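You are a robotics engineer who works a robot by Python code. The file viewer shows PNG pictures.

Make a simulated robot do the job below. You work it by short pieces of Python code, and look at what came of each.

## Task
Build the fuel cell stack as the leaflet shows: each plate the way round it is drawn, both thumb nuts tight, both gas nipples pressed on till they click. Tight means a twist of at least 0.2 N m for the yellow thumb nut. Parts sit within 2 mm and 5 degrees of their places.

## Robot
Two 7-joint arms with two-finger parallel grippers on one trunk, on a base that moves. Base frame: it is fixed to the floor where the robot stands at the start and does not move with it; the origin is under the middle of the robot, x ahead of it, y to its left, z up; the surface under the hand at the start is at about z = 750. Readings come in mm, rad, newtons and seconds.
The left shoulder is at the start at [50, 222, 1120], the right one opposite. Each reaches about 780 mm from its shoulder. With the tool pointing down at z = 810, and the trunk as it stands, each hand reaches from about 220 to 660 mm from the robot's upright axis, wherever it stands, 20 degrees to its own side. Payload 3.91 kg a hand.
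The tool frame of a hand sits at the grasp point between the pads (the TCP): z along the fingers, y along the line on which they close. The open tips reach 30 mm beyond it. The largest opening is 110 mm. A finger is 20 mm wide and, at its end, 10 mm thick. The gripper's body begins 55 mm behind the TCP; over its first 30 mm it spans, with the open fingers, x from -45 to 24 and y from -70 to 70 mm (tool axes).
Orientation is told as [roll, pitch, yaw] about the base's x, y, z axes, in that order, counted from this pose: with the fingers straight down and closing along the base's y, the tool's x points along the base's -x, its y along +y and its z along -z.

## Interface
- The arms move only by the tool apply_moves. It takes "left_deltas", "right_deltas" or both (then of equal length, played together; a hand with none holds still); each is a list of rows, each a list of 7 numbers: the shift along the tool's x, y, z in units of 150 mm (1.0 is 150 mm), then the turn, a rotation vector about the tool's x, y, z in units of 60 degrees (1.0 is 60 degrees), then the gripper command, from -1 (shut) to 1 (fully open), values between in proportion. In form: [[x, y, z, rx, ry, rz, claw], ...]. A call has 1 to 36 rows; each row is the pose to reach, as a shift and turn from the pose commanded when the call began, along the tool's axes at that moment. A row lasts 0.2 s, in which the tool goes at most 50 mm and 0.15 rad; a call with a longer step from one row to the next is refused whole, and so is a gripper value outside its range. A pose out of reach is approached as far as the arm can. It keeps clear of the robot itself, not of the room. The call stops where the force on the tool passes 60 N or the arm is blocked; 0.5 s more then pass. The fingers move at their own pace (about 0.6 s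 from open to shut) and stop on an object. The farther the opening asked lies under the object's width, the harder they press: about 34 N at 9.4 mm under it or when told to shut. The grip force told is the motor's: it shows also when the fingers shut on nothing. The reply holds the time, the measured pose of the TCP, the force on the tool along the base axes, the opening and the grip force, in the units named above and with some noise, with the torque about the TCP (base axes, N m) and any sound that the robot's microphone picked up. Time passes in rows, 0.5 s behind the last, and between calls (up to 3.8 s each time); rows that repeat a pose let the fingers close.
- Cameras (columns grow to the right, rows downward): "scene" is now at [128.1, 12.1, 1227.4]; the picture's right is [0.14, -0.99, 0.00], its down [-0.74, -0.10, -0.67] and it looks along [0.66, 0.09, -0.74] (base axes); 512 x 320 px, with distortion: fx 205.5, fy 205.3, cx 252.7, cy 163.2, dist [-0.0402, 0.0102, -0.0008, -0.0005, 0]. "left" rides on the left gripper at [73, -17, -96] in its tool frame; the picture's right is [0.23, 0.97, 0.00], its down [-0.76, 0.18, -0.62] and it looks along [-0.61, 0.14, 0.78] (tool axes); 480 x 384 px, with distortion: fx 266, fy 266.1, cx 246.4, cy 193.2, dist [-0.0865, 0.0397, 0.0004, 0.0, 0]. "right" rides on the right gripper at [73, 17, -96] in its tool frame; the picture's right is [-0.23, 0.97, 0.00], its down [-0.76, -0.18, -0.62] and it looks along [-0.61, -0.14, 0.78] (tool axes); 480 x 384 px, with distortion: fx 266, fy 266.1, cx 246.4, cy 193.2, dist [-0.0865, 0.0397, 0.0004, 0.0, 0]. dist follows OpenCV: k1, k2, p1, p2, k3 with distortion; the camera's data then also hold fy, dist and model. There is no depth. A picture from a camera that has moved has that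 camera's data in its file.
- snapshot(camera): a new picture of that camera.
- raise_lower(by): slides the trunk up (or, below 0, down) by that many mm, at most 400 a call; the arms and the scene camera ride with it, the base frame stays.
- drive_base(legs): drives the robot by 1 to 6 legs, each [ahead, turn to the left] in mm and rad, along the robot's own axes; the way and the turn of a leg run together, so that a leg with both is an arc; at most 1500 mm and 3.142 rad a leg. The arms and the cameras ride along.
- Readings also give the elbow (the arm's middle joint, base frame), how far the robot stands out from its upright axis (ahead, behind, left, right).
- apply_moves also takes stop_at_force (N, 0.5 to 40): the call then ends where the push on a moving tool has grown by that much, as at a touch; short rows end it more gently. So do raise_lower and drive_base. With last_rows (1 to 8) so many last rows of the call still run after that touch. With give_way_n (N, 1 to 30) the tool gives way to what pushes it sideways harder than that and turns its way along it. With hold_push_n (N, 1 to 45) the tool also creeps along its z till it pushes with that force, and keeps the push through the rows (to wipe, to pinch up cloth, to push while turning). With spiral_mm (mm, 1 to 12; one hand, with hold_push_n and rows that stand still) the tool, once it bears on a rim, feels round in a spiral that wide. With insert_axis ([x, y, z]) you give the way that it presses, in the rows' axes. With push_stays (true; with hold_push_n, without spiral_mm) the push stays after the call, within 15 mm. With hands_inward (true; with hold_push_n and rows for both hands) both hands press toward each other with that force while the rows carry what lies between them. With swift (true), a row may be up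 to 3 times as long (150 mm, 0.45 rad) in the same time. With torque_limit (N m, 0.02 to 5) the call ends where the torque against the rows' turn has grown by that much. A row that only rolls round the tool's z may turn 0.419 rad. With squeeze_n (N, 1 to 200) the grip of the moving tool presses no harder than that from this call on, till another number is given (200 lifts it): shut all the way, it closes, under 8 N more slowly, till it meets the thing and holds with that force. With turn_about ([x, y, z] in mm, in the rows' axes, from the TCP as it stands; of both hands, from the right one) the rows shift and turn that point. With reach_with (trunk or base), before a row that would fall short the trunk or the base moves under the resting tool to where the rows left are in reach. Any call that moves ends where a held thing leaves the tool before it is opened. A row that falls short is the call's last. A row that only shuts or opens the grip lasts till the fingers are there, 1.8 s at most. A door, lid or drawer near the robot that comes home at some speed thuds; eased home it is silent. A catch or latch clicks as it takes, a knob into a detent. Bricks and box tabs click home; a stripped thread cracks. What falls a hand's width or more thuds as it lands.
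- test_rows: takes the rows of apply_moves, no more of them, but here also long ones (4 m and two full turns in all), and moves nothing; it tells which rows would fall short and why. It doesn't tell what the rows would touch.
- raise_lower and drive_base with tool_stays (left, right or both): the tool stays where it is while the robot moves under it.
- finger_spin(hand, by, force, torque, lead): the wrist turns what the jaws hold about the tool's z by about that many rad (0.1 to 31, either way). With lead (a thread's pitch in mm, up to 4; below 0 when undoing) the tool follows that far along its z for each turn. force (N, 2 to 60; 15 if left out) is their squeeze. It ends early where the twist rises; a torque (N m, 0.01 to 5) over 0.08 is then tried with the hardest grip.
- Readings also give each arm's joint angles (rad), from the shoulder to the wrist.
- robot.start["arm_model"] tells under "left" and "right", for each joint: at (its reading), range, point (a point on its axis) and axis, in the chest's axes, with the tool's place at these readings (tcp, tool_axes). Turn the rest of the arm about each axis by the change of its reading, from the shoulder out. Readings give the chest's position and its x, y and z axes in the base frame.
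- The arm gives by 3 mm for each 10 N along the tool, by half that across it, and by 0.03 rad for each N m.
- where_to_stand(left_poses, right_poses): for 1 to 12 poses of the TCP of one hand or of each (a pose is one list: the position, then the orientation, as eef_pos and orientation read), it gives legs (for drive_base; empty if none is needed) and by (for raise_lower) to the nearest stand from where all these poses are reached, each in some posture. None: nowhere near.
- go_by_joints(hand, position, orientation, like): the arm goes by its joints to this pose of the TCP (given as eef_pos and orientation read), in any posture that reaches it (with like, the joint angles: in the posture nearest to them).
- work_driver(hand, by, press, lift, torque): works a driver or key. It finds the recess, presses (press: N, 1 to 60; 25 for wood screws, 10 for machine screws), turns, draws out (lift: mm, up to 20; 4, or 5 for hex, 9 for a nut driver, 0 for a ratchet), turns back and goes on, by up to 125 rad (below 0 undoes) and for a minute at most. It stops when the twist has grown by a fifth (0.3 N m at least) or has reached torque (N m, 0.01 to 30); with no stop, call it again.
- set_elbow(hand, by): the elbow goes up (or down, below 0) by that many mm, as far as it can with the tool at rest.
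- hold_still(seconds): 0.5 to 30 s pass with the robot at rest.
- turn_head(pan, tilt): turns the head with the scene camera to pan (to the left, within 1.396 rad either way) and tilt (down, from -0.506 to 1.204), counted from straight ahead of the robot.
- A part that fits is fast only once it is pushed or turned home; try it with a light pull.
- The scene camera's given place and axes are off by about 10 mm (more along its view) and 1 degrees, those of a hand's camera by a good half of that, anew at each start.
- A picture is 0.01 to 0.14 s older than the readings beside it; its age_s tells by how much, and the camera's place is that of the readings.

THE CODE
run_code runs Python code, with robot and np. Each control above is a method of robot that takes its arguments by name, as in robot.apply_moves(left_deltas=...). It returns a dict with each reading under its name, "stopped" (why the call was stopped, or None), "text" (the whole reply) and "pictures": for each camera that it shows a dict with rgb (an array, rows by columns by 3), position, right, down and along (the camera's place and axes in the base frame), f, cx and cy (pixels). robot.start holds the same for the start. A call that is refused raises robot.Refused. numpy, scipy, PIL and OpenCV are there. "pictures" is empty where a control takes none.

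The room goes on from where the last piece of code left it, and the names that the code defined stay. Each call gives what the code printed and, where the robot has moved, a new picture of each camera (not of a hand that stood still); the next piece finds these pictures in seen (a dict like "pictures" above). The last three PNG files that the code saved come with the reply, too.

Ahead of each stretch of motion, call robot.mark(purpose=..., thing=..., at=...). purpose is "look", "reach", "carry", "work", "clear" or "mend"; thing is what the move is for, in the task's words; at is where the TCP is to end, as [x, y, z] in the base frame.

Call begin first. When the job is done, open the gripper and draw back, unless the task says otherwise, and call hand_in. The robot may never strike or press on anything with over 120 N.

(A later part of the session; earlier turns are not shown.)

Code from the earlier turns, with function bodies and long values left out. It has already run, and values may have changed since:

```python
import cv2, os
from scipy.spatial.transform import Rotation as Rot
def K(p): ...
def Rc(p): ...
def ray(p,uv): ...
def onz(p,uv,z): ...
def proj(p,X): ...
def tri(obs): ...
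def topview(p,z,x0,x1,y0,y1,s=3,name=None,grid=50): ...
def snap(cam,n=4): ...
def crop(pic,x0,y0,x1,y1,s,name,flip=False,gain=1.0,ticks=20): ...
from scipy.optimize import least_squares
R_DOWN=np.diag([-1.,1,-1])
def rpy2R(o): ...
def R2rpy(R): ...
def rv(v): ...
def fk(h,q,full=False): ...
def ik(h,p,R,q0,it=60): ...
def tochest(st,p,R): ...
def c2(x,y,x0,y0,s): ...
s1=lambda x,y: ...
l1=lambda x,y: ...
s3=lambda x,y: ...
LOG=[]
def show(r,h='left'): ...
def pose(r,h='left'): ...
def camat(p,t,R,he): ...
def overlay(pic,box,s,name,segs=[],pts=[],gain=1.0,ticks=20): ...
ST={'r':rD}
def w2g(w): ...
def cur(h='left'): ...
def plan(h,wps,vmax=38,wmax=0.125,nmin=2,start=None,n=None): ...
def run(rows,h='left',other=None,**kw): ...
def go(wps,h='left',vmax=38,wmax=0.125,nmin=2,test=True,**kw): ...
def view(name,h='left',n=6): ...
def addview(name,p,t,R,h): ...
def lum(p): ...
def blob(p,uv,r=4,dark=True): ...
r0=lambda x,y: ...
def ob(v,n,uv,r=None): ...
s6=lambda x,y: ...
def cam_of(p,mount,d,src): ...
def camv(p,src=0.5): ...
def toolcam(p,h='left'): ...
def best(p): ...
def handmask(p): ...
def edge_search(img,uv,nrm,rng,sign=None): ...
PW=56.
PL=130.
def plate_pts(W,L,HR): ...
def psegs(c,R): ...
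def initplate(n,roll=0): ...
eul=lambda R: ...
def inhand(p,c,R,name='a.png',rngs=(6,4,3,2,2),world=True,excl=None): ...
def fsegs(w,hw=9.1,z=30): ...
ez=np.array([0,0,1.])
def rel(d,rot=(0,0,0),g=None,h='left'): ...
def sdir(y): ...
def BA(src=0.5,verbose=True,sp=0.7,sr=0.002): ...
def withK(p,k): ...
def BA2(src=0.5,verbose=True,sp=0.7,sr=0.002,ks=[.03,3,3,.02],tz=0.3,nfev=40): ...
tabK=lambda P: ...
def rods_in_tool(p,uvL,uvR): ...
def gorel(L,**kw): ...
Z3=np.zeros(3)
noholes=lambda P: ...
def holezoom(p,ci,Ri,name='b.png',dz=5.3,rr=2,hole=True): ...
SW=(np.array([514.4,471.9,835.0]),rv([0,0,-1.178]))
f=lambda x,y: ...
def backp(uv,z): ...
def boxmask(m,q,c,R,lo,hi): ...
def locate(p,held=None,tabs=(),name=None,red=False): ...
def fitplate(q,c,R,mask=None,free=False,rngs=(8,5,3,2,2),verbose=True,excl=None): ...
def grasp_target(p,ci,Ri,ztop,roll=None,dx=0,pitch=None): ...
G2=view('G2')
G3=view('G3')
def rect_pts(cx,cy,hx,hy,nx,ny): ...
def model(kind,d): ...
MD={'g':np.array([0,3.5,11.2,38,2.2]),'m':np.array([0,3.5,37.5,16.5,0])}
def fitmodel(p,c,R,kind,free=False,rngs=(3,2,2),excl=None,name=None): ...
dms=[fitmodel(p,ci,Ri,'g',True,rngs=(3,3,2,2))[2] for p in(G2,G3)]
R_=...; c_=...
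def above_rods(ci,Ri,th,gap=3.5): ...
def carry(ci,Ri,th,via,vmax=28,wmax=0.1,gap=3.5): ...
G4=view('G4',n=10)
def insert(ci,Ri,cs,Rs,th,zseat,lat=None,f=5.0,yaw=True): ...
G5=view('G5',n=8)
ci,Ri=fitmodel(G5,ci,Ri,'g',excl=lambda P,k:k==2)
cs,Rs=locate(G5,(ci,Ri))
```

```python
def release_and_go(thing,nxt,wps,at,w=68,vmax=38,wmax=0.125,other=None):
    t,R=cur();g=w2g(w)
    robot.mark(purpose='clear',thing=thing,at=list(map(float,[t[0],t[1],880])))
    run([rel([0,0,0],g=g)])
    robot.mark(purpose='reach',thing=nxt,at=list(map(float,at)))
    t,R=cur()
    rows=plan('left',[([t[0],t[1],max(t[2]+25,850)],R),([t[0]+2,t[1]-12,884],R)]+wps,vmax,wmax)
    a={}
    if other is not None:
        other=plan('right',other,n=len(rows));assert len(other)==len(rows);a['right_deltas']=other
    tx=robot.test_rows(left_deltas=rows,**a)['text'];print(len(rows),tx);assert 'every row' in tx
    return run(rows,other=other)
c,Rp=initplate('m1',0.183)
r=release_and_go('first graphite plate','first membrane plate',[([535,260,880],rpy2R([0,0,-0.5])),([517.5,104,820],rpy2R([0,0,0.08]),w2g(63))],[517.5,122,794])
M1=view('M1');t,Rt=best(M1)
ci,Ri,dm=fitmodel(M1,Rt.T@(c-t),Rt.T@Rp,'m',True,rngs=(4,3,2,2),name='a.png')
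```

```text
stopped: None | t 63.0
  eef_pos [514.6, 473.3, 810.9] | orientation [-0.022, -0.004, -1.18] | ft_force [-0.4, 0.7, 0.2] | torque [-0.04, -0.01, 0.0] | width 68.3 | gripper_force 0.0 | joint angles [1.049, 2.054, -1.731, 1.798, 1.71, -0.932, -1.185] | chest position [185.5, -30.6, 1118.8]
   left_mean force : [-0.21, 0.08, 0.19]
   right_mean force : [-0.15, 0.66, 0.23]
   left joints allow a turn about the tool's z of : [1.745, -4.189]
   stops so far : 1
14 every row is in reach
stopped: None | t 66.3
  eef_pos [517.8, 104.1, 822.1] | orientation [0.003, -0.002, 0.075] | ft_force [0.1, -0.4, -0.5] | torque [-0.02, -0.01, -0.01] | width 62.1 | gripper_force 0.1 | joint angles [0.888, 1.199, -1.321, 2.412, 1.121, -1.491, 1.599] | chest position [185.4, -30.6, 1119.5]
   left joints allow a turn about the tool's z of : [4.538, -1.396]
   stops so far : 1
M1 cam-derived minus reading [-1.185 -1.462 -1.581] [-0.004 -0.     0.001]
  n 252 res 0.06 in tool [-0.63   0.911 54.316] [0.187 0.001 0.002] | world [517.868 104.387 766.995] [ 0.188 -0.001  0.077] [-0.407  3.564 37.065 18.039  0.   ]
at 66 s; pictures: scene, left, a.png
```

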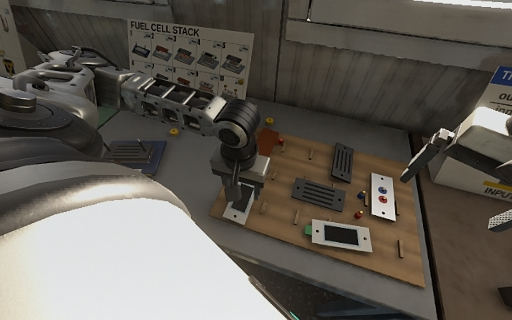

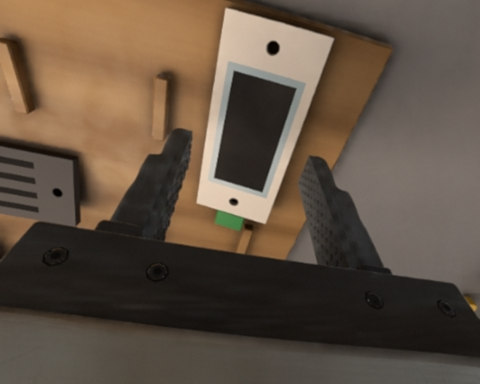

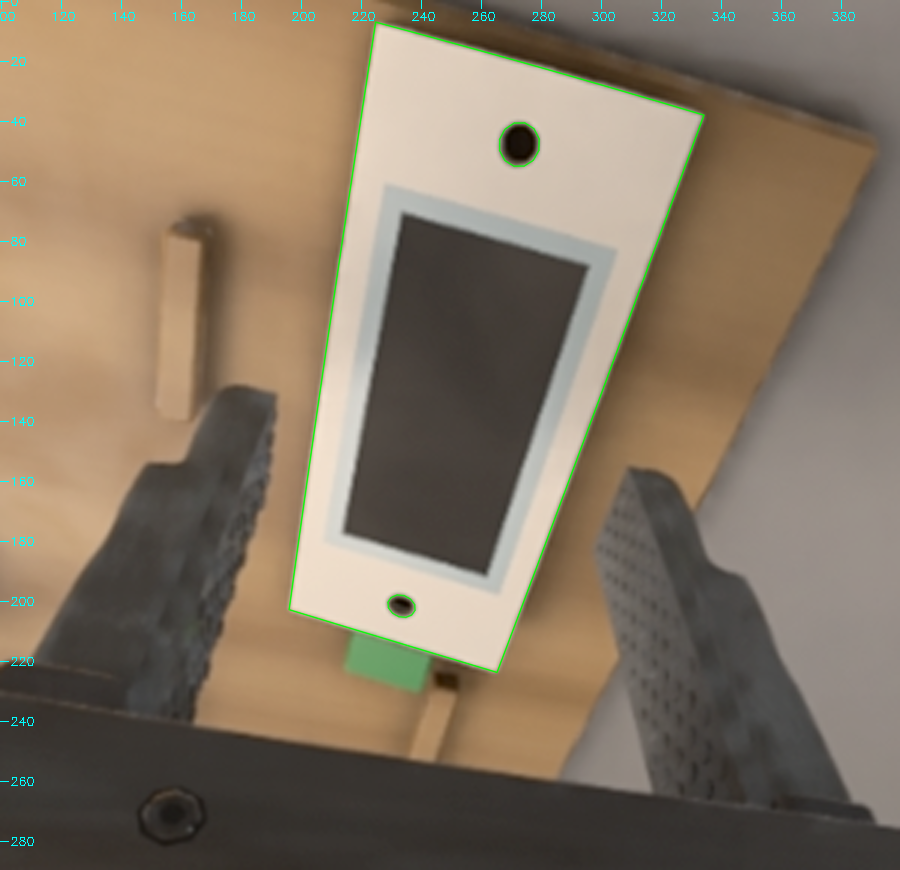

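```python
MD['m']=np.array([-0.2,3.55,37.05,18.04,0])
q=camv(M1);f=lambda x,y:c2(x,y,100,0,3)
print(onz(q,[f(184,238),f(173,419),f(446,688),f(424,760)],764.5))
r=gorel([([-0.8,0.6,26],Z3,w2g(65)),([-0.8,1.2,32.4],Z3),([-0.3,8,32.6],Z3),([1,23.8,32.6],Z3),([0.3,19.5,30],Z3)],vmax=5.5)
M2=view('M2');ci,Ri=inhand(M2,np.array([0.5,0,23]),R_DOWN.copy(),world=False,rngs=(10,8,5,3),name=None)
ci,Ri=fitmodel(M2,ci,Ri,'m',name='a.png')
```

```text
[[498.307  46.371 764.5  ]
 [536.876  48.324 764.5  ]
 [597.77  128.602 764.5  ]
 [629.35  131.53  764.5  ]]
stopped: None | t 69.3
  eef_pos [515.3, 122.3, 791.5] | orientation [0.001, -0.002, 0.074] | ft_force [0.4, -0.3, -0.5] | torque [0.01, 0.02, -0.02] | width 65.3 | gripper_force 0.2 | joint angles [0.805, 1.255, -1.358, 2.375, 1.03, -1.384, 1.546] | chest position [185.5, -30.6, 1119.5]
   left joints allow a turn about the tool's z of : [4.538, -1.396]
   stops so far : 1
M2 cam-derived minus reading [-1.21  -0.328  0.96 ] [-0.003  0.     0.001]
  fit n 123 med res 0.10 inl 0.93
  in tool: c [ 0.729 -0.994 21.807] rel angles [-0.005 -0.005 -0.002] | world [514.079 121.085 770.172] [-0.005 -0.006  0.073]
  n 222 res 0.10 in tool [ 0.88  -0.96  21.192] [-0.002 -0.001 -0.001] | world [513.925 121.107 770.787] [-0.002 -0.003  0.074]
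at 69 s; pictures: scene, left, a.png
```

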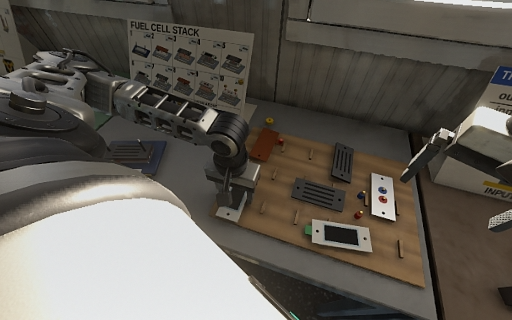

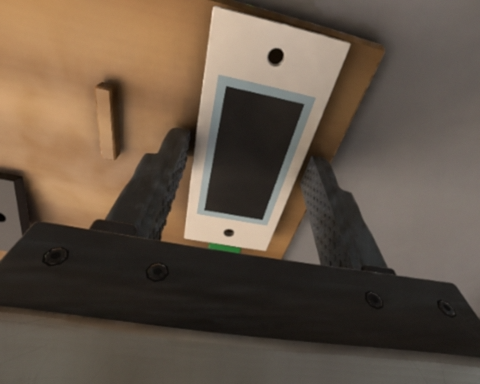

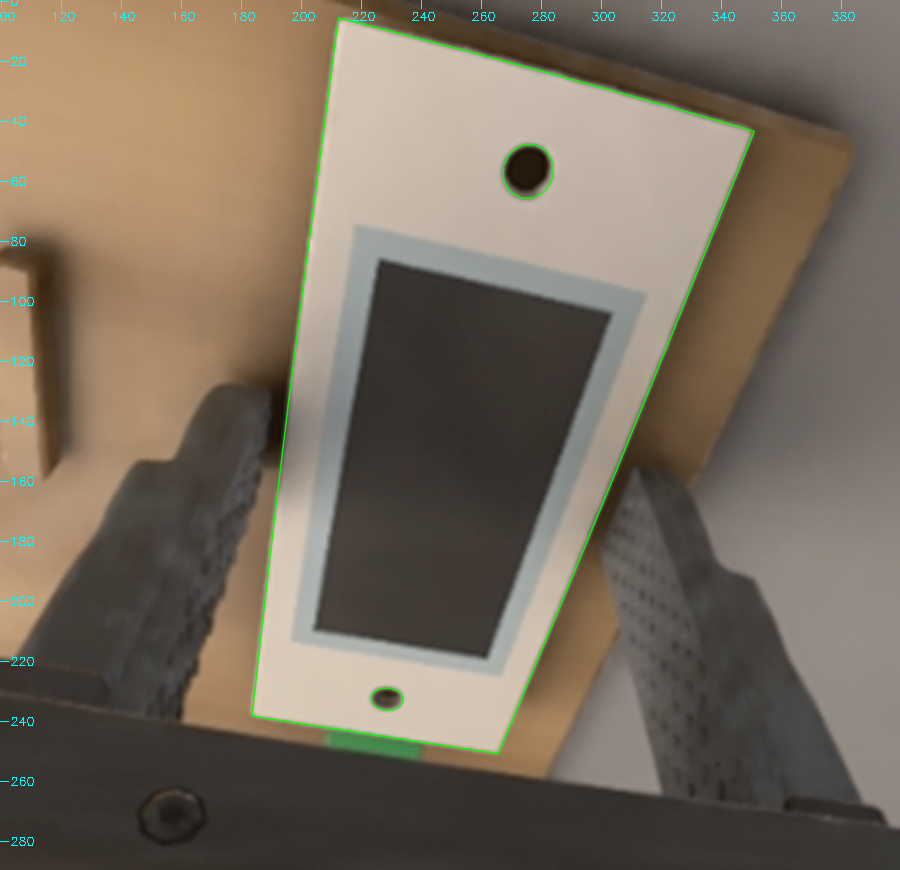

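```python
r=run([rel([0.3,-0.9,-4.6],g=w2g(62)),rel([0.3,-0.9,-4.6],g=w2g(62)),rel([0.3,-0.9,-4.6],g=-1),rel([0.3,-0.9,-4.6],g=-1)])
t,R=cur()
robot.mark(purpose='carry',thing='first membrane plate',at=[514.4,471.9,816])
r=go([(t+[3,6,22],rpy2R([0,0,0.03]))],vmax=14,wmax=0.05)
M3=view('M3');ci,Ri=fitmodel(M3,np.array([0.5,0,26]),Ri,'m',rngs=(4,3,2,2))
```

```text
stopped: None | t 70.6
  eef_pos [515.2, 122.1, 796.2] | orientation [0.001, -0.003, 0.075] | ft_force [-0.3, 1.1, 0.6] | torque [0.0, -0.02, -0.03] | width 54.5 | gripper_force 34.6 | joint angles [0.812, 1.258, -1.349, 2.389, 1.04, -1.396, 1.552] | chest position [185.5, -30.6, 1119.5]
   left_mean force : [-0.01, -0.15, 0.03]
   right_mean force : [0.05, -0.04, 0.12]
   left joints allow a turn about the tool's z of : [4.538, -1.396]
   stops so far : 1
stopped: None | t 71.6
  eef_pos [519.7, 125.4, 818.0] | orientation [-0.003, 0.004, 0.038] | ft_force [0.3, -0.2, 0.3] | torque [-0.02, 0.0, 0.0] | width 54.5 | gripper_force 33.6 | joint angles [0.855, 1.299, -1.309, 2.414, 1.129, -1.424, 1.484] | chest position [185.5, -30.6, 1119.5]
   left joints allow a turn about the tool's z of : [4.538, -1.571]
   stops so far : 1
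M3 cam-derived minus reading [-1.477  0.005 -0.589] [-0.001 -0.001  0.   ]
  n 209 res 0.12 in tool [-0.012  0.059 26.392] [-0.006 -0.    -0.001] | world [518.88  125.366 791.313] [-0.01   0.003  0.037]
at 72 s; pictures: scene, left
```

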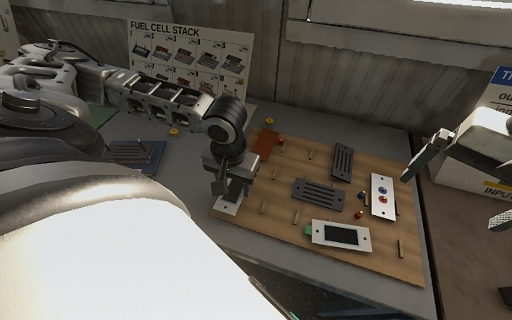

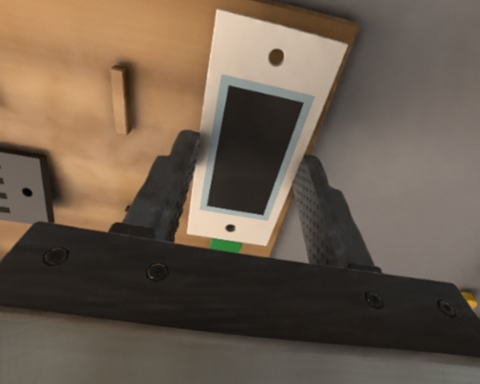

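```python
TG=[((65,-11,-4),(83,11,0))]
r=carry(ci,Ri,4,[([538,220,850],rpy2R([0,0,-0.48]))])
M4=view('M4',n=10);ci,Ri=fitmodel(M4,ci,Ri,'m',excl=lambda P,k:k==2)
cs,Rs=locate(M4,(ci,Ri),TG);holezoom(M4,ci,Ri,dz=(cs-ci)[2])
```

```text
17 every row is in reach
stopped: None | t 75.5
  eef_pos [516.0, 472.4, 867.8] | orientation [0.013, -0.002, -1.184] | ft_force [-0.3, -0.7, 0.0] | torque [0.0, 0.0, 0.01] | width 54.5 | gripper_force 34.0 | joint angles [0.986, 2.176, -1.548, 1.883, 1.761, -1.023, -1.199] | chest position [185.5, -29.8, 1116.7]
   left joints allow a turn about the tool's z of : [1.745, -4.887]
   stops so far : 1
M4 cam-derived minus reading [-0.569  0.923  0.077] [ 0.001  0.003 -0.001]
  n 177 res 0.12 in tool [ 0.112  0.069 26.237] [-0.011  0.001 -0.002] | world [516.028 473.079 841.604] [ 0.001 -0.    -1.186] 
  stack in tool [ 0.428 -2.036 33.129] [-0.012  0.001  0.005] vs readings [ 0.788 -0.077  0.31 ] n 54 res 0.06
  rods minus holes [ 0.316 -2.105  6.892] rot [ 0.001  0.    -0.007]
at 75 s; pictures: scene, left, b.png
```

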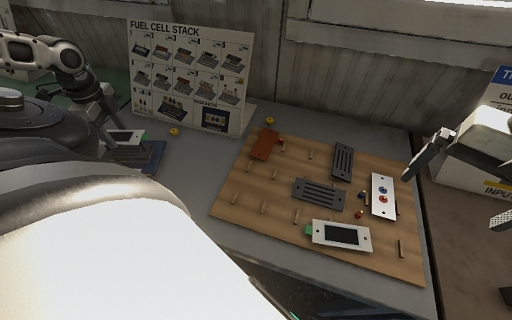

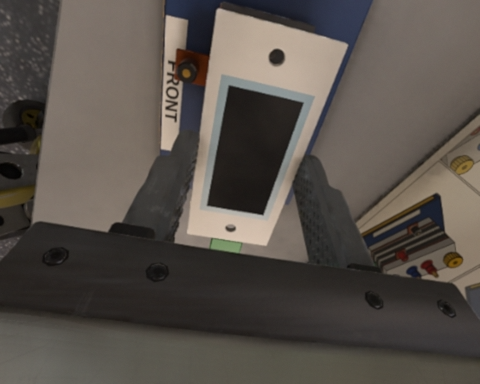

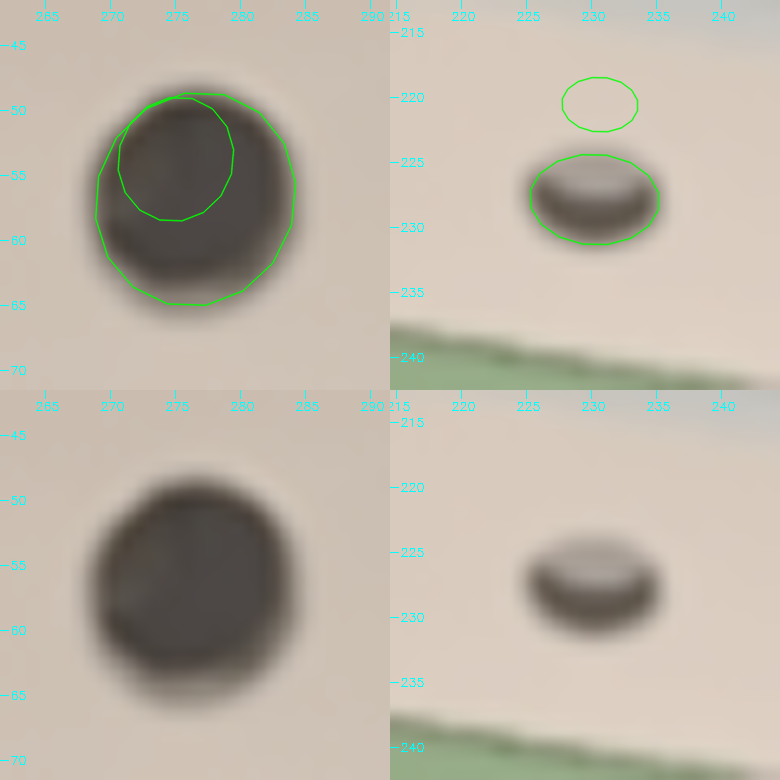

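```python
def measure(kind,ci,Ri,tabs=(),n=10,red=False,nm='tmp'):
    p=view(nm,n=n)
    if kind in MD: ci,Ri=fitmodel(p,ci,Ri,kind,excl=lambda P,k:k==2)
    cs,Rs=locate(p,(ci,Ri),tabs,red=red);return p,ci,Ri,cs,Rs
def align(kind,ci,Ri,cs,Rs,th,tabs=(),red=False):
    p=None
    for i in range(3):
        dn=-Rs[:,2];e=cs-ci;h=e@dn;l=e-h*dn;w=Rot.from_matrix(Rs@Ri.T).as_rotvec();w=dn*(w@dn)
        print('lateral',l,'yaw',w@dn,'gap',h-th)
        if np.linalg.norm(l)+53*np.linalg.norm(w)<0.7:break
        d=l+dn*max(0,h-th-2)
        run([rel(d*.7,w*.7),rel(d,w)])
        p,ci,Ri,cs,Rs=measure(kind,ci,Ri,tabs,red=red)
    return p,ci,Ri,cs,Rs
p,ci,Ri,cs,Rs=align('m',ci,Ri,cs,Rs,4,TG)
holezoom(p,ci,Ri,dz=(cs-ci)[2])
r=insert(ci,Ri,cs,Rs,4,786.3,yaw=False)
p,ci,Ri,cs,Rs=measure('m',ci,Ri,TG)
```

```text
lateral [ 0.309 -2.025 -0.024] yaw -0.0067642418831663845 gap 2.915689460098366
stopped: None | t 76.2
  eef_pos [514.9, 473.0, 866.2] | orientation [0.01, -0.002, -1.174] | ft_force [0.5, 0.5, -0.8] | torque [0.0, 0.01, -0.01] | width 54.5 | gripper_force 34.2 | joint angles [0.984, 2.18, -1.557, 1.887, 1.759, -1.014, -1.194] | chest position [185.5, -29.8, 1116.7]
   left joints allow a turn about the tool's z of : [1.745, -4.887]
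   stops so far : 1
tmp cam-derived minus reading [-1.927  1.041  0.266] [0.001 0.002 0.   ]
  n 177 res 0.12 in tool [ 0.113  0.069 26.233] [-0.011  0.001 -0.002] | world [514.194 473.718 840.101] [-0.002 -0.    -1.175] 
  stack in tool [-0.932  0.052 31.3  ] [-0.009  0.001 -0.004] vs readings [ 0.705  0.543 -0.031] n 54 res 0.05
  rods minus holes [-1.045 -0.017  5.067] rot [-0.002  0.     0.002]
lateral [-1.051  0.03   0.002] yaw 0.0022431757245637745 gap 1.0657332168348779
stopped: None | t 76.7
  eef_pos [514.0, 472.0, 866.2] | orientation [0.012, -0.001, -1.174] | ft_force [0.1, 0.3, -0.1] | torque [0.01, 0.0, -0.03] | width 54.5 | gripper_force 34.2 | joint angles [0.984, 2.18, -1.557, 1.888, 1.758, -1.014, -1.189] | chest position [185.5, -29.8, 1116.7]
   left joints allow a turn about the tool's z of : [1.745, -4.887]
   stops so far : 1
tmp cam-derived minus reading [-1.46   1.509  0.136] [-0.002  0.003 -0.001]
  n 177 res 0.12 in tool [ 0.115  0.069 26.23 ] [-0.011  0.001 -0.002] | world [513.551 472.964 840.04 ] [-0.001  0.    -1.176] 
  stack in tool [-0.023  0.268 31.336] [-0.01   0.001 -0.004] vs readings [ 1.166 -0.121  0.061] n 55 res 0.06
  rods minus holes [-0.138  0.199  5.106] rot [-0.001 -0.     0.003]
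lateral [-0.143  0.252  0.003] yaw 0.002810881493629335 gap 1.1033466485947194
lateral [-0.143  0.252  0.003] gap 1.1 total 49.8 18
stopped: stopped in row 18 (left hand): the force on the tool changed by as much as was asked; the commanded pose now lies on the row's line, as far along as the tool got | t 80.9
  eef_pos [514.4, 473.0, 817.2] | orientation [0.007, -0.002, -1.176] | ft_force [-0.2, -0.1, -0.5] | torque [-0.02, -0.06, 0.0] | width 54.5 | gripper_force 34.1 | joint angles [0.972, 2.082, -1.684, 1.834, 1.719, -0.876, -1.171] | chest position [185.5, -29.8, 1116.6]
   left joints allow a turn about the tool's z of : [1.745, -4.189]
   stops so far : 1
   stopped in row 18 (left hand) : the force on the tool changed by as much as was asked; the commanded pose now lies on the row's line, as far along as the tool got
  went 49.0
tmp cam-derived minus reading [-1.112  0.503  0.47 ] [-0.001  0.001 -0.003]
  n 177 res 0.11 in tool [ 0.09   0.072 26.263] [-0.01   0.001 -0.002] | world [514.052 473.37  791.173] [-0.003 -0.002 -1.179] 
  stack in tool [ -0.317   0.678 -17.724] [-0.006  0.002 -0.001] vs readings [ 1.184  0.572 -0.163] n 43 res 0.06
  rods minus holes [ -0.407   0.606 -43.986] rot [-0.003  0.002 -0.   ]
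at 81 s; pictures: scene, left, b.png
```

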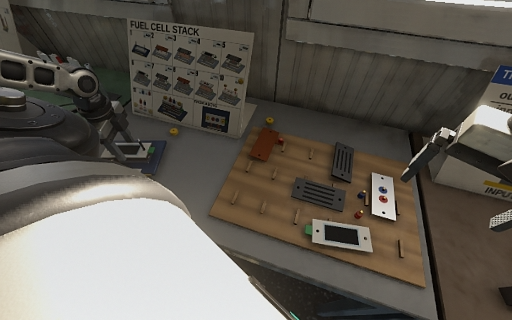

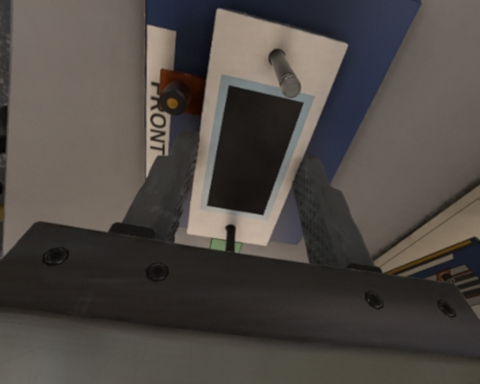

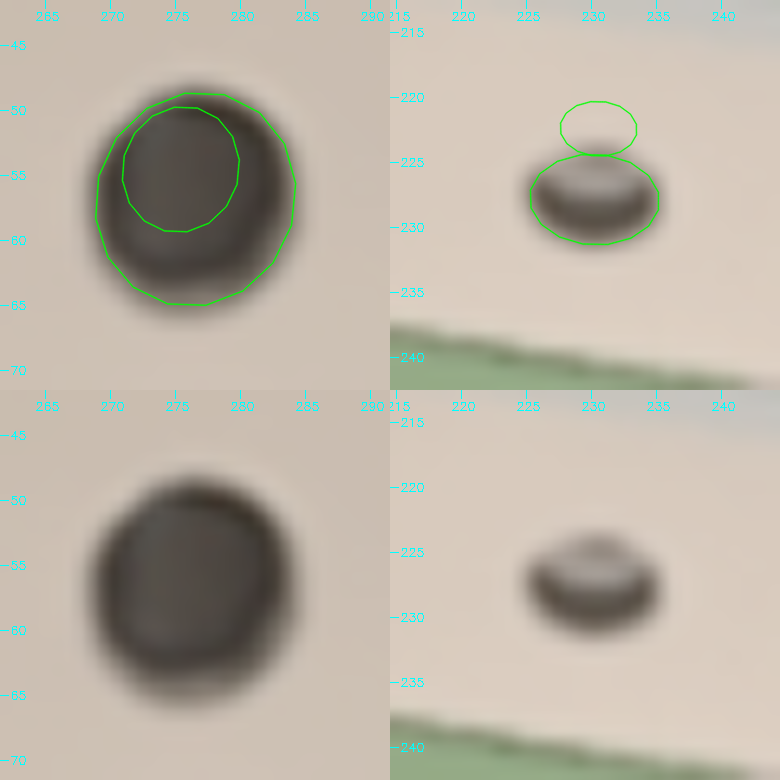

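```python
SW=(np.array([514.1,472.7,835.0]),rv([0,0,-1.179]))
c,Rp=initplate('g2',0.19);Rg=Rp@R_DOWN
r=release_and_go('first membrane plate','second graphite plate',[([560,180,880],rpy2R([0.06,0,-1.33])),(c+Rp[:,2]*56,Rg,w2g(66))],c+Rp[:,2]*25,other=[([430,-410,1000],rpy2R([0,0,-0.7]))])
p=view('G6');t,Rt=best(p)
ci,Ri=fitmodel(p,Rt.T@(c-t),Rt.T@Rp,'g',rngs=(4,3,2,2),name='a.png')
```

```text
stopped: None | t 81.4
  eef_pos [514.2, 473.0, 817.2] | orientation [0.005, -0.002, -1.177] | ft_force [0.2, 0.9, 0.4] | torque [0.01, -0.02, -0.01] | width 67.7 | gripper_force 0.1 | joint angles [0.972, 2.082, -1.686, 1.834, 1.719, -0.876, -1.171] | chest position [185.5, -29.8, 1116.7]
   left_mean force : [-0.06, 0.33, -0.06]
   right_mean force : [0.06, -0.21, 0.08]
   left joints allow a turn about the tool's z of : [1.745, -4.189]
   stops so far : 1
18 every row is in reach
stopped: None | t 85.4
  eef_pos [586.8, -73.8, 826.0] | orientation [0.193, 0.005, -1.51] | ft_force [0.0, -0.7, 0.2] | torque [0.02, 0.0, 0.02] | width 67.7 | gripper_force 0.1 | joint angles [1.035, 0.508, -1.337, 1.953, 0.93, -1.735, 0.148] | chest position [185.5, -29.8, 1116.8]
   left joints allow a turn about the tool's z of : [3.316, -3.142]
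   right joints allow a turn about the tool's z of : [4.887, -1.047]
   stops so far : 1
G6 cam-derived minus reading [ 0.98   2.963 -1.465] [ 0.     0.002 -0.001]
  n 296 res 0.09 in tool [ 1.019  1.642 55.032] [ 0.026 -0.01  -0.006] | world [599.308 -70.295 771.567] [ 0.218 -0.004 -1.519]
at 85 s; pictures: scene, right, left, a.png
```

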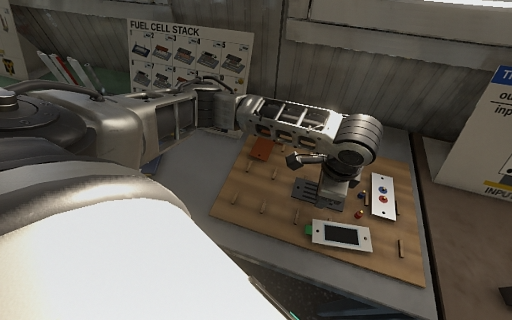

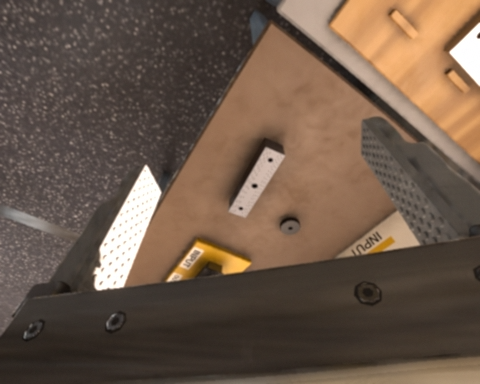

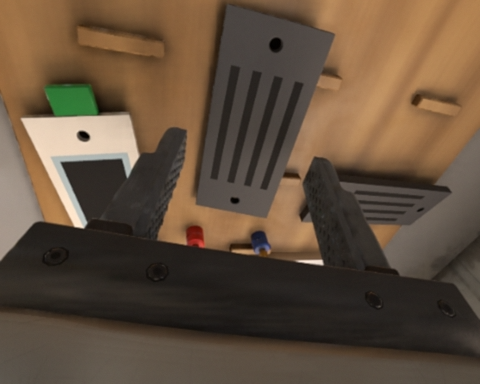

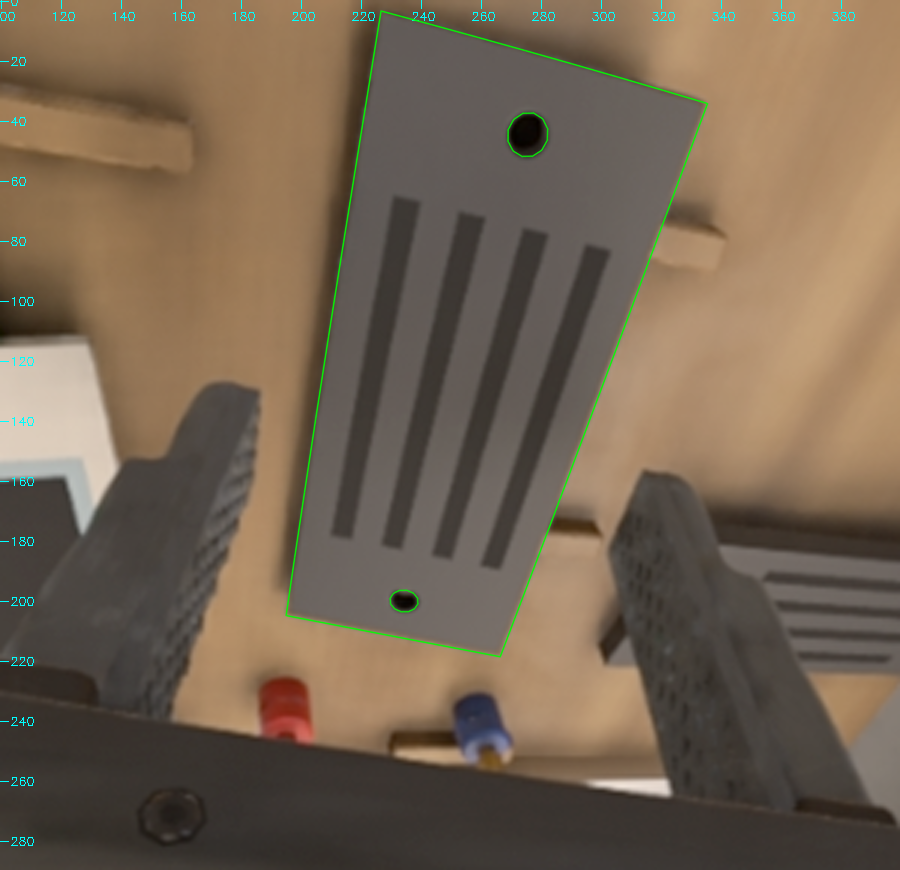

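```python
d,w=grasp_target(p,ci,Ri,24.9,roll=0.205,pitch=0);print(d,w)
r=gorel([(d-[0,0,10],w,w2g(63)),(d,w)],vmax=10)
p=view('G7');ci,Ri=fitmodel(p,np.array([0,0,25.]),R_DOWN.copy(),'g',rngs=(4,3,2,2))
assert abs(ci[2]-25)<1.6 and abs(ci[1])<2
r=run([rel([0,ci[1],ci[2]-24.4],g=-1)]*2)
t,R=cur()
robot.mark(purpose='carry',thing='second graphite plate',at=[514.1,472.7,824])
r=go([(t+[0,6,28],rpy2R([0.12,0,-1.5]))],vmax=14,wmax=0.05)
p=view('G8');ci,Ri=fitmodel(p,np.array([ci[0],0,24.6]),Ri,'g',rngs=(4,3,2,2))
```

```text
[ 1.187  1.321 30.135] [-0.013 -0.007  0.007]
stopped: None | t 86.9
  eef_pos [594.3, -70.5, 795.6] | orientation [0.203, -0.002, -1.521] | ft_force [-0.1, -0.6, -0.4] | torque [0.0, 0.02, 0.03] | width 64.8 | gripper_force 0.4 | joint angles [0.991, 0.522, -1.372, 1.909, 0.864, -1.655, 0.112] | chest position [185.5, -29.8, 1116.8]
   left joints allow a turn about the tool's z of : [3.316, -3.491]
   stops so far : 1
G7 cam-derived minus reading [1.163 2.081 0.253] [-0.     0.     0.003]
  n 267 res 0.13 in tool [-0.81   0.114 25.28 ] [ 0.015 -0.001  0.001] | world [600.121 -70.052 770.989] [ 0.218 -0.003 -1.519] 
stopped: None | t 87.6
  eef_pos [594.0, -70.6, 795.5] | orientation [0.205, -0.001, -1.526] | ft_force [0.0, -0.5, 2.2] | torque [0.04, -0.06, -0.02] | width 54.7 | gripper_force 34.1 | joint angles [0.991, 0.522, -1.374, 1.911, 0.862, -1.653, 0.108] | chest position [185.4, -29.8, 1116.8]
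   left joints allow a turn about the tool's z of : [3.316, -3.491]
   stops so far : 1
stopped: None | t 88.8
  eef_pos [594.8, -65.4, 823.7] | orientation [0.126, -0.003, -1.5] | ft_force [-0.5, -0.7, -0.5] | torque [-0.02, 0.01, 0.01] | width 54.7 | gripper_force 33.8 | joint angles [1.023, 0.543, -1.297, 1.922, 0.998, -1.709, 0.096] | chest position [185.5, -29.8, 1116.8]
   left joints allow a turn about the tool's z of : [3.316, -3.142]
   stops so far : 1
G8 cam-derived minus reading [ 0.876  3.154 -0.908] [0.001 0.004 0.002]
  n 247 res 0.09 in tool [-0.652  0.069 24.875] [0.006 0.001 0.004] | world [598.43  -64.31  798.573] [ 0.13  -0.002 -1.494]
at 89 s; pictures: scene, left
```

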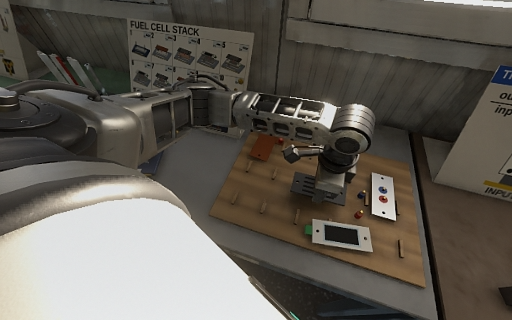

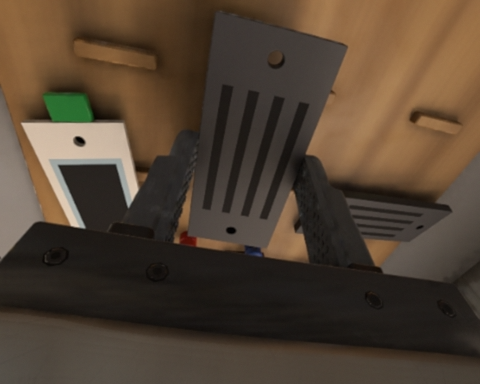

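```python
_view=view
def view(name,h='left',n=6):
    ST.pop('b'+h,None);p=_view(name,h,n);ST['b'+h]=(ST['r'],best(p));return p
def cur(h='left'):
    b=ST.get('b'+h)
    return (b[1][0].copy(),b[1][1].copy()) if b is not None and b[0] is ST['r'] else pose(ST['r'],h)
def show(r,h='left'):
    LOG.append(r)
    print('t',r.get('time'),'|',' | '.join('%s %s'%(k,r.get(h+'_'+k)) for k in ['eef_pos','orientation','ft_force','torque','width','gripper_force']),'| STOP '+r['stopped'] if r['stopped'] else '')
    for k in r:
        if k not in robot.start and not any(s in k for s in('joints allow','stops so far','stopped in','right_mean')): print('  ',k,':',r[k])
def carry(ci,Ri,th,via,vmax=28,wmax=0.1,gap=3.5,yaw=-0.95):
    tg,Rt=above_rods(ci,Ri,th,gap)
    rows=plan('left',via+[([540,325,tg[2]+10],rpy2R([0,0,yaw])),(tg+[2,-22,7],Rt),(tg,Rt)],vmax,wmax)
    tx=robot.test_rows(left_deltas=rows)['text'];print(len(rows),tx);assert 'every row' in tx
    return run(rows)
r=carry(ci,Ri,8,[([575,140,845],rpy2R([0.03,0,-1.37]))],yaw=-1.25)
assert r['stopped'] is None
p,ci,Ri,cs,Rs=measure('g',ci,Ri)
_,ci,Ri,cs,Rs=align('g',ci,Ri,cs,Rs,8)
r=insert(ci,Ri,cs,Rs,8,790.7,yaw=False)
p,ci,Ri,cs,Rs=measure('g',ci,Ri)
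```

```text
21 every row is in reach
t 93.5 | eef_pos [510.8, 472.6, 872.7] | orientation [-0.008, 0.003, -1.184] | ft_force [-0.4, -0.3, -0.3] | torque [-0.03, 0.03, -0.02] | width 54.7 | gripper_force 34.3 
tmp cam-derived minus reading [ 0.308  2.662 -0.236] [-0.001  0.001 -0.001]
  n 215 res 0.07 in tool [-0.532  0.034 24.675] [0.005 0.002 0.004] | world [510.962 473.435 847.907] [-0.004  0.005 -1.181] 
  stack in tool [-2.512  2.851 37.92 ] [ 0.009 -0.003  0.007] vs readings [-0.082  0.075  0.367] n 56 res 0.07
  rods minus holes [-1.98   2.817 13.245] rot [-0.004 -0.005 -0.003]
lateral [-1.942  2.702 -0.029] yaw -0.00327909320253669 gap 5.274560574696894
t 94.2 | eef_pos [515.2, 473.8, 868.3] | orientation [-0.008, 0.003, -1.175] | ft_force [0.0, -0.4, -0.7] | torque [0.0, 0.0, 0.0] | width 54.7 | gripper_force 33.9 
tmp cam-derived minus reading [0.509 0.927 0.823] [-0.002  0.001 -0.002]
  n 215 res 0.07 in tool [-0.536  0.033 24.676] [0.005 0.002 0.004] | world [515.471 473.755 844.035] [-0.004  0.005 -1.172] 
  stack in tool [-0.704 -1.639 33.866] [ 0.009 -0.003 -0.002] vs readings [ 0.3   -0.078  0.143] n 55 res 0.06
  rods minus holes [-0.168 -1.671  9.191] rot [-0.004 -0.005  0.006]
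lateral [-0.144 -1.751  0.015] yaw 0.00579221353639588 gap 1.1761777850172521
t 95.1 | eef_pos [513.7, 472.4, 868.6] | orientation [-0.007, 0.004, -1.183] | ft_force [-0.3, 0.0, -0.4] | torque [0.01, 0.0, -0.01] | width 54.7 | gripper_force 34.0 
tmp cam-derived minus reading [-0.759  1.837 -0.464] [-0.001  0.003 -0.003]
  n 215 res 0.07 in tool [-0.528  0.035 24.672] [0.005 0.002 0.004] | world [513.322 472.859 843.694] [-0.004  0.006 -1.181] 
  stack in tool [-0.455  0.534 34.002] [ 0.008 -0.004  0.007] vs readings [ 0.55  -0.235  0.643] n 56 res 0.05
  rods minus holes [0.073 0.499 9.33 ] rot [-0.004 -0.006 -0.004]
lateral [ 0.11   0.422 -0.003] yaw -0.003569531779311703 gap 1.3335128167772634
lateral [ 0.11   0.422 -0.003] gap 1.3 total 45.6 17
t 96.8 | eef_pos [515.0, 471.8, 859.4] | orientation [-0.007, 0.002, -1.185] | ft_force [-0.5, 0.7, 0.0] | torque [-0.02, -0.03, -0.01] | width 54.7 | gripper_force 34.5 | STOP stopped in row 6 (left hand): the force on the tool changed by as much as was asked; the commanded pose now lies on the row's line, as far along as the tool got
  went 8.968141777870187
tmp cam-derived minus reading [0.301 1.383 0.781] [-0.001  0.001 -0.002]
  n 215 res 0.07 in tool [-0.519  0.038 24.658] [ 0.003 -0.002  0.004] | world [515.187 471.989 835.132] [-0.005 -0.001 -1.182] 
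  stack in tool [ 0.309 -0.168 24.43 ] [ 0.008 -0.002  0.008] vs readings [-0.239  0.533 -0.368] n 53 res 0.08
  rods minus holes [ 0.828 -0.206 -0.228] rot [-0.005  0.001 -0.004]
at 97 s; pictures: scene, left
```

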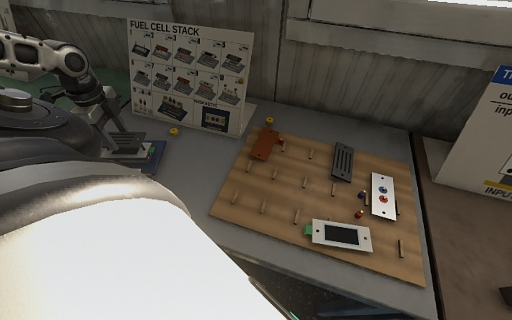

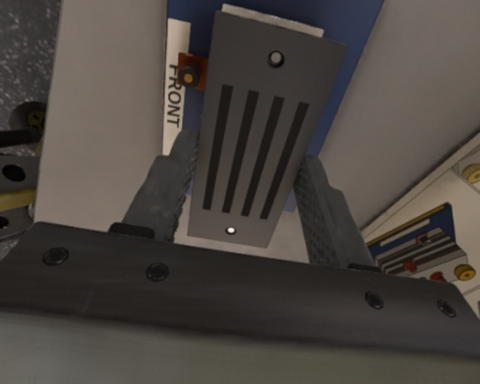

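```python
def onward(ci,Ri,cs,Rs,th,zseat,f=5.0,k=0.85):
    dn=-Rs[:,2];e=cs-ci;h=e@dn;l=(e-h*dn)*k;tot=h-th+(835-zseat)
    zs=[-0.6,-0.6,0.6,2.5];z=2.5
    while z<tot+4:
        z+=5 if z<tot-9 else 3 if z<tot-4 else 1.5;zs.append(z)
    print('lateral',l,'to go %.1f'%tot)
    t0=cur()[0];r=run([rel(l+dn*z) for z in zs],stop_at_force=f);print('  went',t0[2]-cur()[0][2]);return r
r=onward(ci,Ri,cs,Rs,8,790.7)
p,ci,Ri,cs,Rs=measure('g',ci,Ri)
```

```text
lateral [ 0.704 -0.174  0.002] to go 36.1
t 100.5 | eef_pos [514.9, 471.7, 823.8] | orientation [-0.007, 0.002, -1.183] | ft_force [0.8, -0.1, -0.3] | torque [-0.07, -0.02, 0.0] | width 54.7 | gripper_force 34.4 | STOP stopped in row 16 (left hand): the force on the tool changed by as much as was asked; the commanded pose now lies on the row's line, as far along as the tool got
  went 35.99052274252131
tmp cam-derived minus reading [-0.489  2.175  0.404] [-0.002  0.001 -0.001]
  n 214 res 0.11 in tool [-0.407  0.007 24.437] [ 0.001 -0.     0.004] | world [514.626 472.374 799.566] [-0.007  0.001 -1.179] 
  stack in tool [ -0.518  -0.926 -11.421] [ 0.008 -0.002  0.005] vs readings [-0.663 -0.293 -0.427] n 44 res 0.05
  rods minus holes [ -0.112  -0.932 -35.857] rot [-0.007 -0.001 -0.001]
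at 100 s; pictures: scene, left
```

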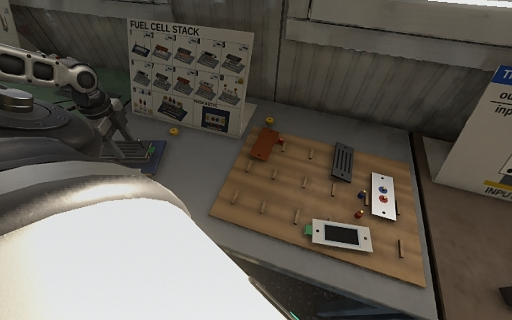

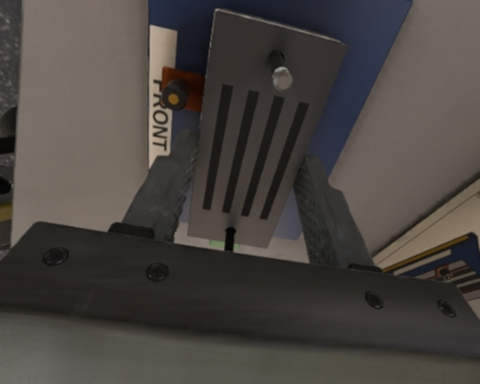

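```python
c,Rp=initplate('m2',0);print(c,eul(Rp))
t,R=cur()
wps=[([550,300,884],rpy2R([0,0,-2.0])),([560,130,880],rpy2R([0,0,-2.85])),([545,-30,865],rpy2R([0,0,-3.7])),(c+56*ez,rpy2R([0,0,1.794]),w2g(66))]
rows=plan('left',[([t[0],t[1],max(t[2]+25,850)],R),([t[0]+2,t[1]-12,884],R)]+wps,38,0.14)
print(len(rows),robot.test_rows(left_deltas=rows)['text'])
r=release_and_go('second graphite plate','second membrane plate',wps,c+26*ez,wmax=0.14)
p=view('M5');t,Rt=best(p);print(r['left_joint angles'])
ci,Ri=inhand(p,c,Rp,rngs=(8,5,3),name=None)
ci,Ri=fitmodel(p,ci,Ri,'m',rngs=(3,2,2),name='a.png')
```

```text
[ 514.72  -141.478  769.682] [0.    0.    1.794]
27 left hand would fall short: row 25, 26, 27 (row 25: joint 6, 7 at its end (1 is at the shoulder); short by 2.0 mm and 0.559 rad; another posture of the arm reaches the last pose; with reach_with the robot looks for a place from which the rows are in reach)
t 101.0 | eef_pos [515.2, 471.8, 823.9] | orientation [-0.016, 0.0, -1.185] | ft_force [0.8, 0.1, 0.4] | torque [0.01, -0.01, 0.02] | width 68.2 | gripper_force 0.1 
   left_mean force : [-0.01, -0.03, -0.09]
27 left hand would fall short: row 25, 26, 27 (row 25: joint 6, 7 at its end (1 is at the shoulder); short by 2.0 mm and 0.559 rad; another posture of the arm reaches the last pose; with reach_with the robot looks for a place from which the rows are in reach)
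Traceback (most recent call last):
  File "code59", line 7, in <module>
    r=release_and_go('second graphite plate','second membrane plate',wps,c+26*ez,wmax=0.14)
  File "code50", line 12, in release_and_go
    tx=robot.test_rows(left_deltas=rows,**a)['text'];print(len(rows),tx);assert 'every row' in tx
                                                                                ^^^^^^^^^^^^^^^^^
AssertionError
at 101 s; pictures: scene, left
```

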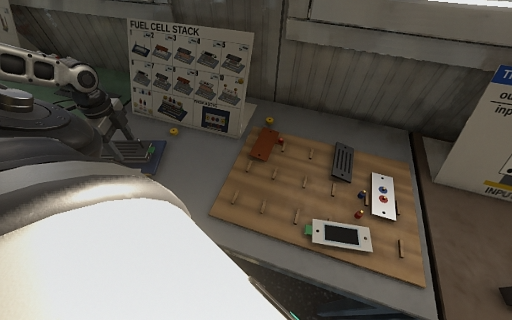

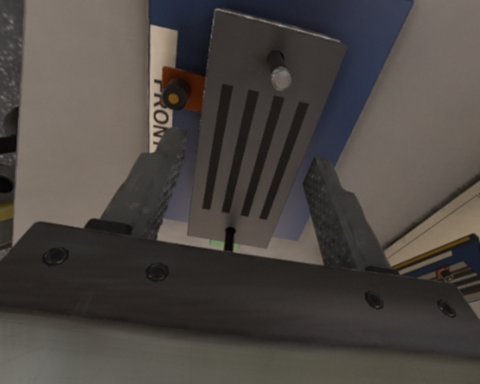

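```python
_plan=plan
def plan(*a,**k):
    rows=_plan(*a,**k);prev=np.zeros(3)
    for row in rows:
        v=np.array(row[3:6]);n=np.linalg.norm(v)
        if n>1e-6:
            alt=v*(1-6/n)
            if np.linalg.norm(alt-prev)<np.linalg.norm(v-prev):v=alt
        row[3:6]=map(float,v);prev=v
    return rows
t,R=cur()
rows=plan('left',[([t[0],t[1],max(t[2]+25,850)],R),([t[0]+2,t[1]-12,884],R)]+wps,38,0.14)
tx=robot.test_rows(left_deltas=rows)['text'];print(len(rows),tx);assert 'every row' in tx
r=run(rows)
p=view('M5');t,Rt=best(p);print(r['left_joint angles'])
ci,Ri=inhand(p,c,Rp,rngs=(8,5,3),name=None)
ci,Ri=fitmodel(p,ci,Ri,'m',rngs=(3,2,2),name='a.png')
```

```text
27 every row is in reach
t 106.8 | eef_pos [516.1, -139.4, 822.4] | orientation [-0.008, -0.001, 1.792] | ft_force [0.1, -0.5, 0.0] | torque [0.02, 0.02, 0.0] | width 65.3 | gripper_force 0.0 
M5 cam-derived minus reading [ 0.837 -3.318 -0.156] [ 0.    -0.001  0.001]
[1.119, 0.284, -1.457, 1.847, 1.143, -1.67, -2.649]
  fit n 152 med res 0.08 inl 1.00
  in tool: c [ 0.148  1.265 52.744] rel angles [ 0.003 -0.008 -0.001] | world [ 515.738 -141.326  769.569] [-0.006 -0.009  1.791]
  n 252 res 0.10 in tool [ 0.227  1.227 51.751] [ 0.     0.003 -0.   ] | world [ 515.784 -141.398  770.562] [-0.008  0.002  1.792]
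at 107 s; pictures: scene, left, a.png
```

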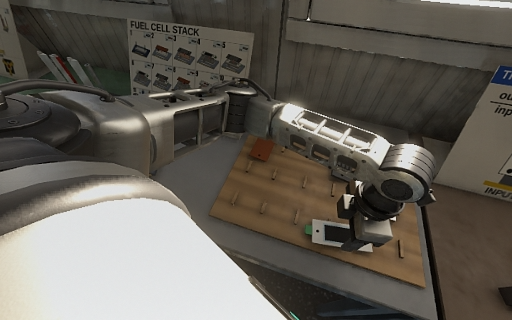

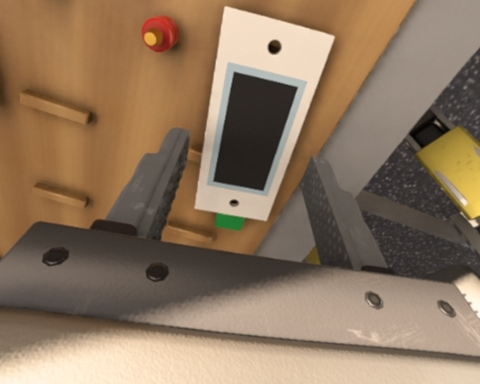

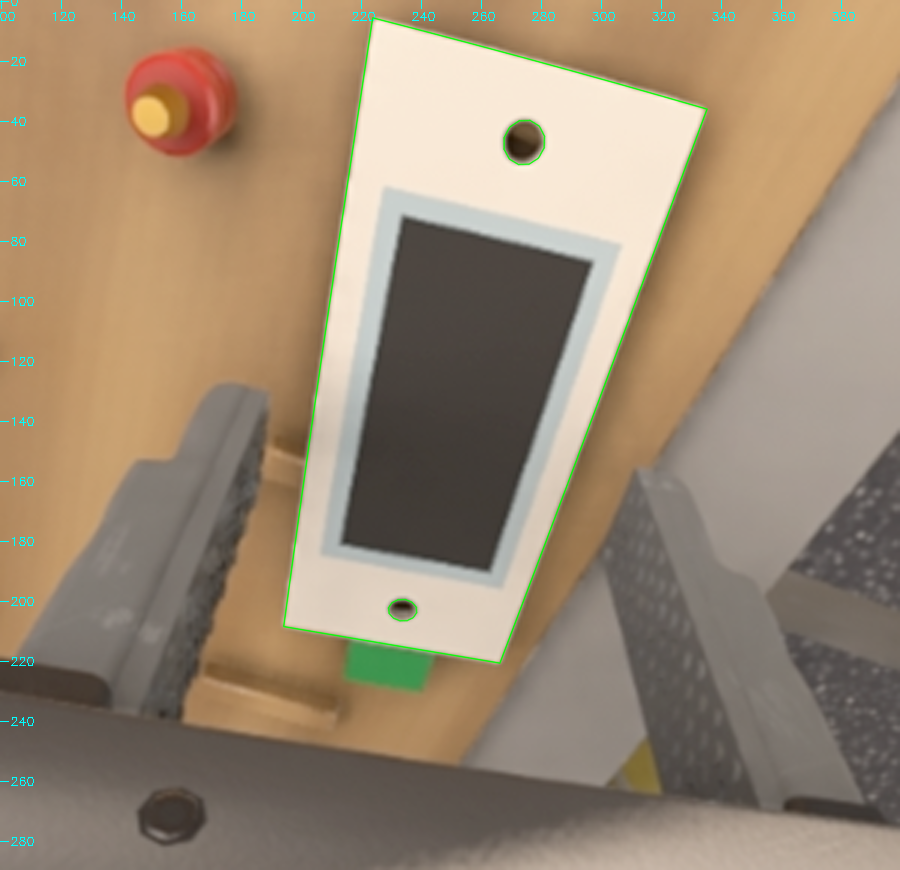

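```python
d,w=grasp_target(p,ci,Ri,26.0,roll=0,pitch=0);print(d,w)
r=gorel([(d-[0,0,10],w,w2g(65)),(d,w)],vmax=10)
p=view('M6');ci,Ri=fitmodel(p,np.array([0,0,26.]),R_DOWN.copy(),'m',rngs=(5,3,2,2))
assert abs(ci[2]-26)<2 and abs(ci[1])<2.5
r=run([rel([0,ci[1],ci[2]-26],g=-1)]*2)
t,R=cur()
robot.mark(purpose='carry',thing='second membrane plate',at=[514.1,472.7,829])
r=go([(t+[0,8,42],rpy2R([0,0,1.82]))],vmax=16,wmax=0.05)
p=view('M7');ci,Ri=fitmodel(p,np.array([ci[0],0,26]),Ri,'m',rngs=(4,3,2,2))
```

```text
[ 0.198  1.008 25.752] [-0.008  0.001  0.   ]
t 108.0 | eef_pos [514.6, -141.5, 796.9] | orientation [0.002, 0.002, 1.793] | ft_force [-0.1, -0.3, 0.1] | torque [0.0, 0.01, 0.0] | width 65.3 | gripper_force 0.1 
M6 cam-derived minus reading [ 2.358 -0.183  0.344] [ 0.002 -0.002  0.   ]
  n 238 res 0.15 in tool [-0.493 -0.521 26.83 ] [-0.007 -0.002 -0.002] | world [ 516.161 -141.038  770.24 ] [-0.006 -0.001  1.791] 
t 109.0 | eef_pos [515.0, -141.7, 796.6] | orientation [0.002, 0.0, 1.793] | ft_force [-0.3, 0.6, 2.1] | torque [-0.15, -0.07, 0.0] | width 54.6 | gripper_force 33.5 
t 110.2 | eef_pos [513.6, -132.1, 838.5] | orientation [0.002, -0.001, 1.818] | ft_force [0.5, -0.8, 0.3] | torque [-0.01, -0.01, 0.0] | width 54.6 | gripper_force 34.0 
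M7 cam-derived minus reading [ 1.979 -1.943  0.107] [ 0.002 -0.003  0.001]
  n 204 res 0.15 in tool [-0.218  0.046 26.301] [-0.006 -0.002 -0.001] | world [ 514.474 -132.838  812.253] [-0.006 -0.003  1.817]
at 110 s; pictures: scene, left
```

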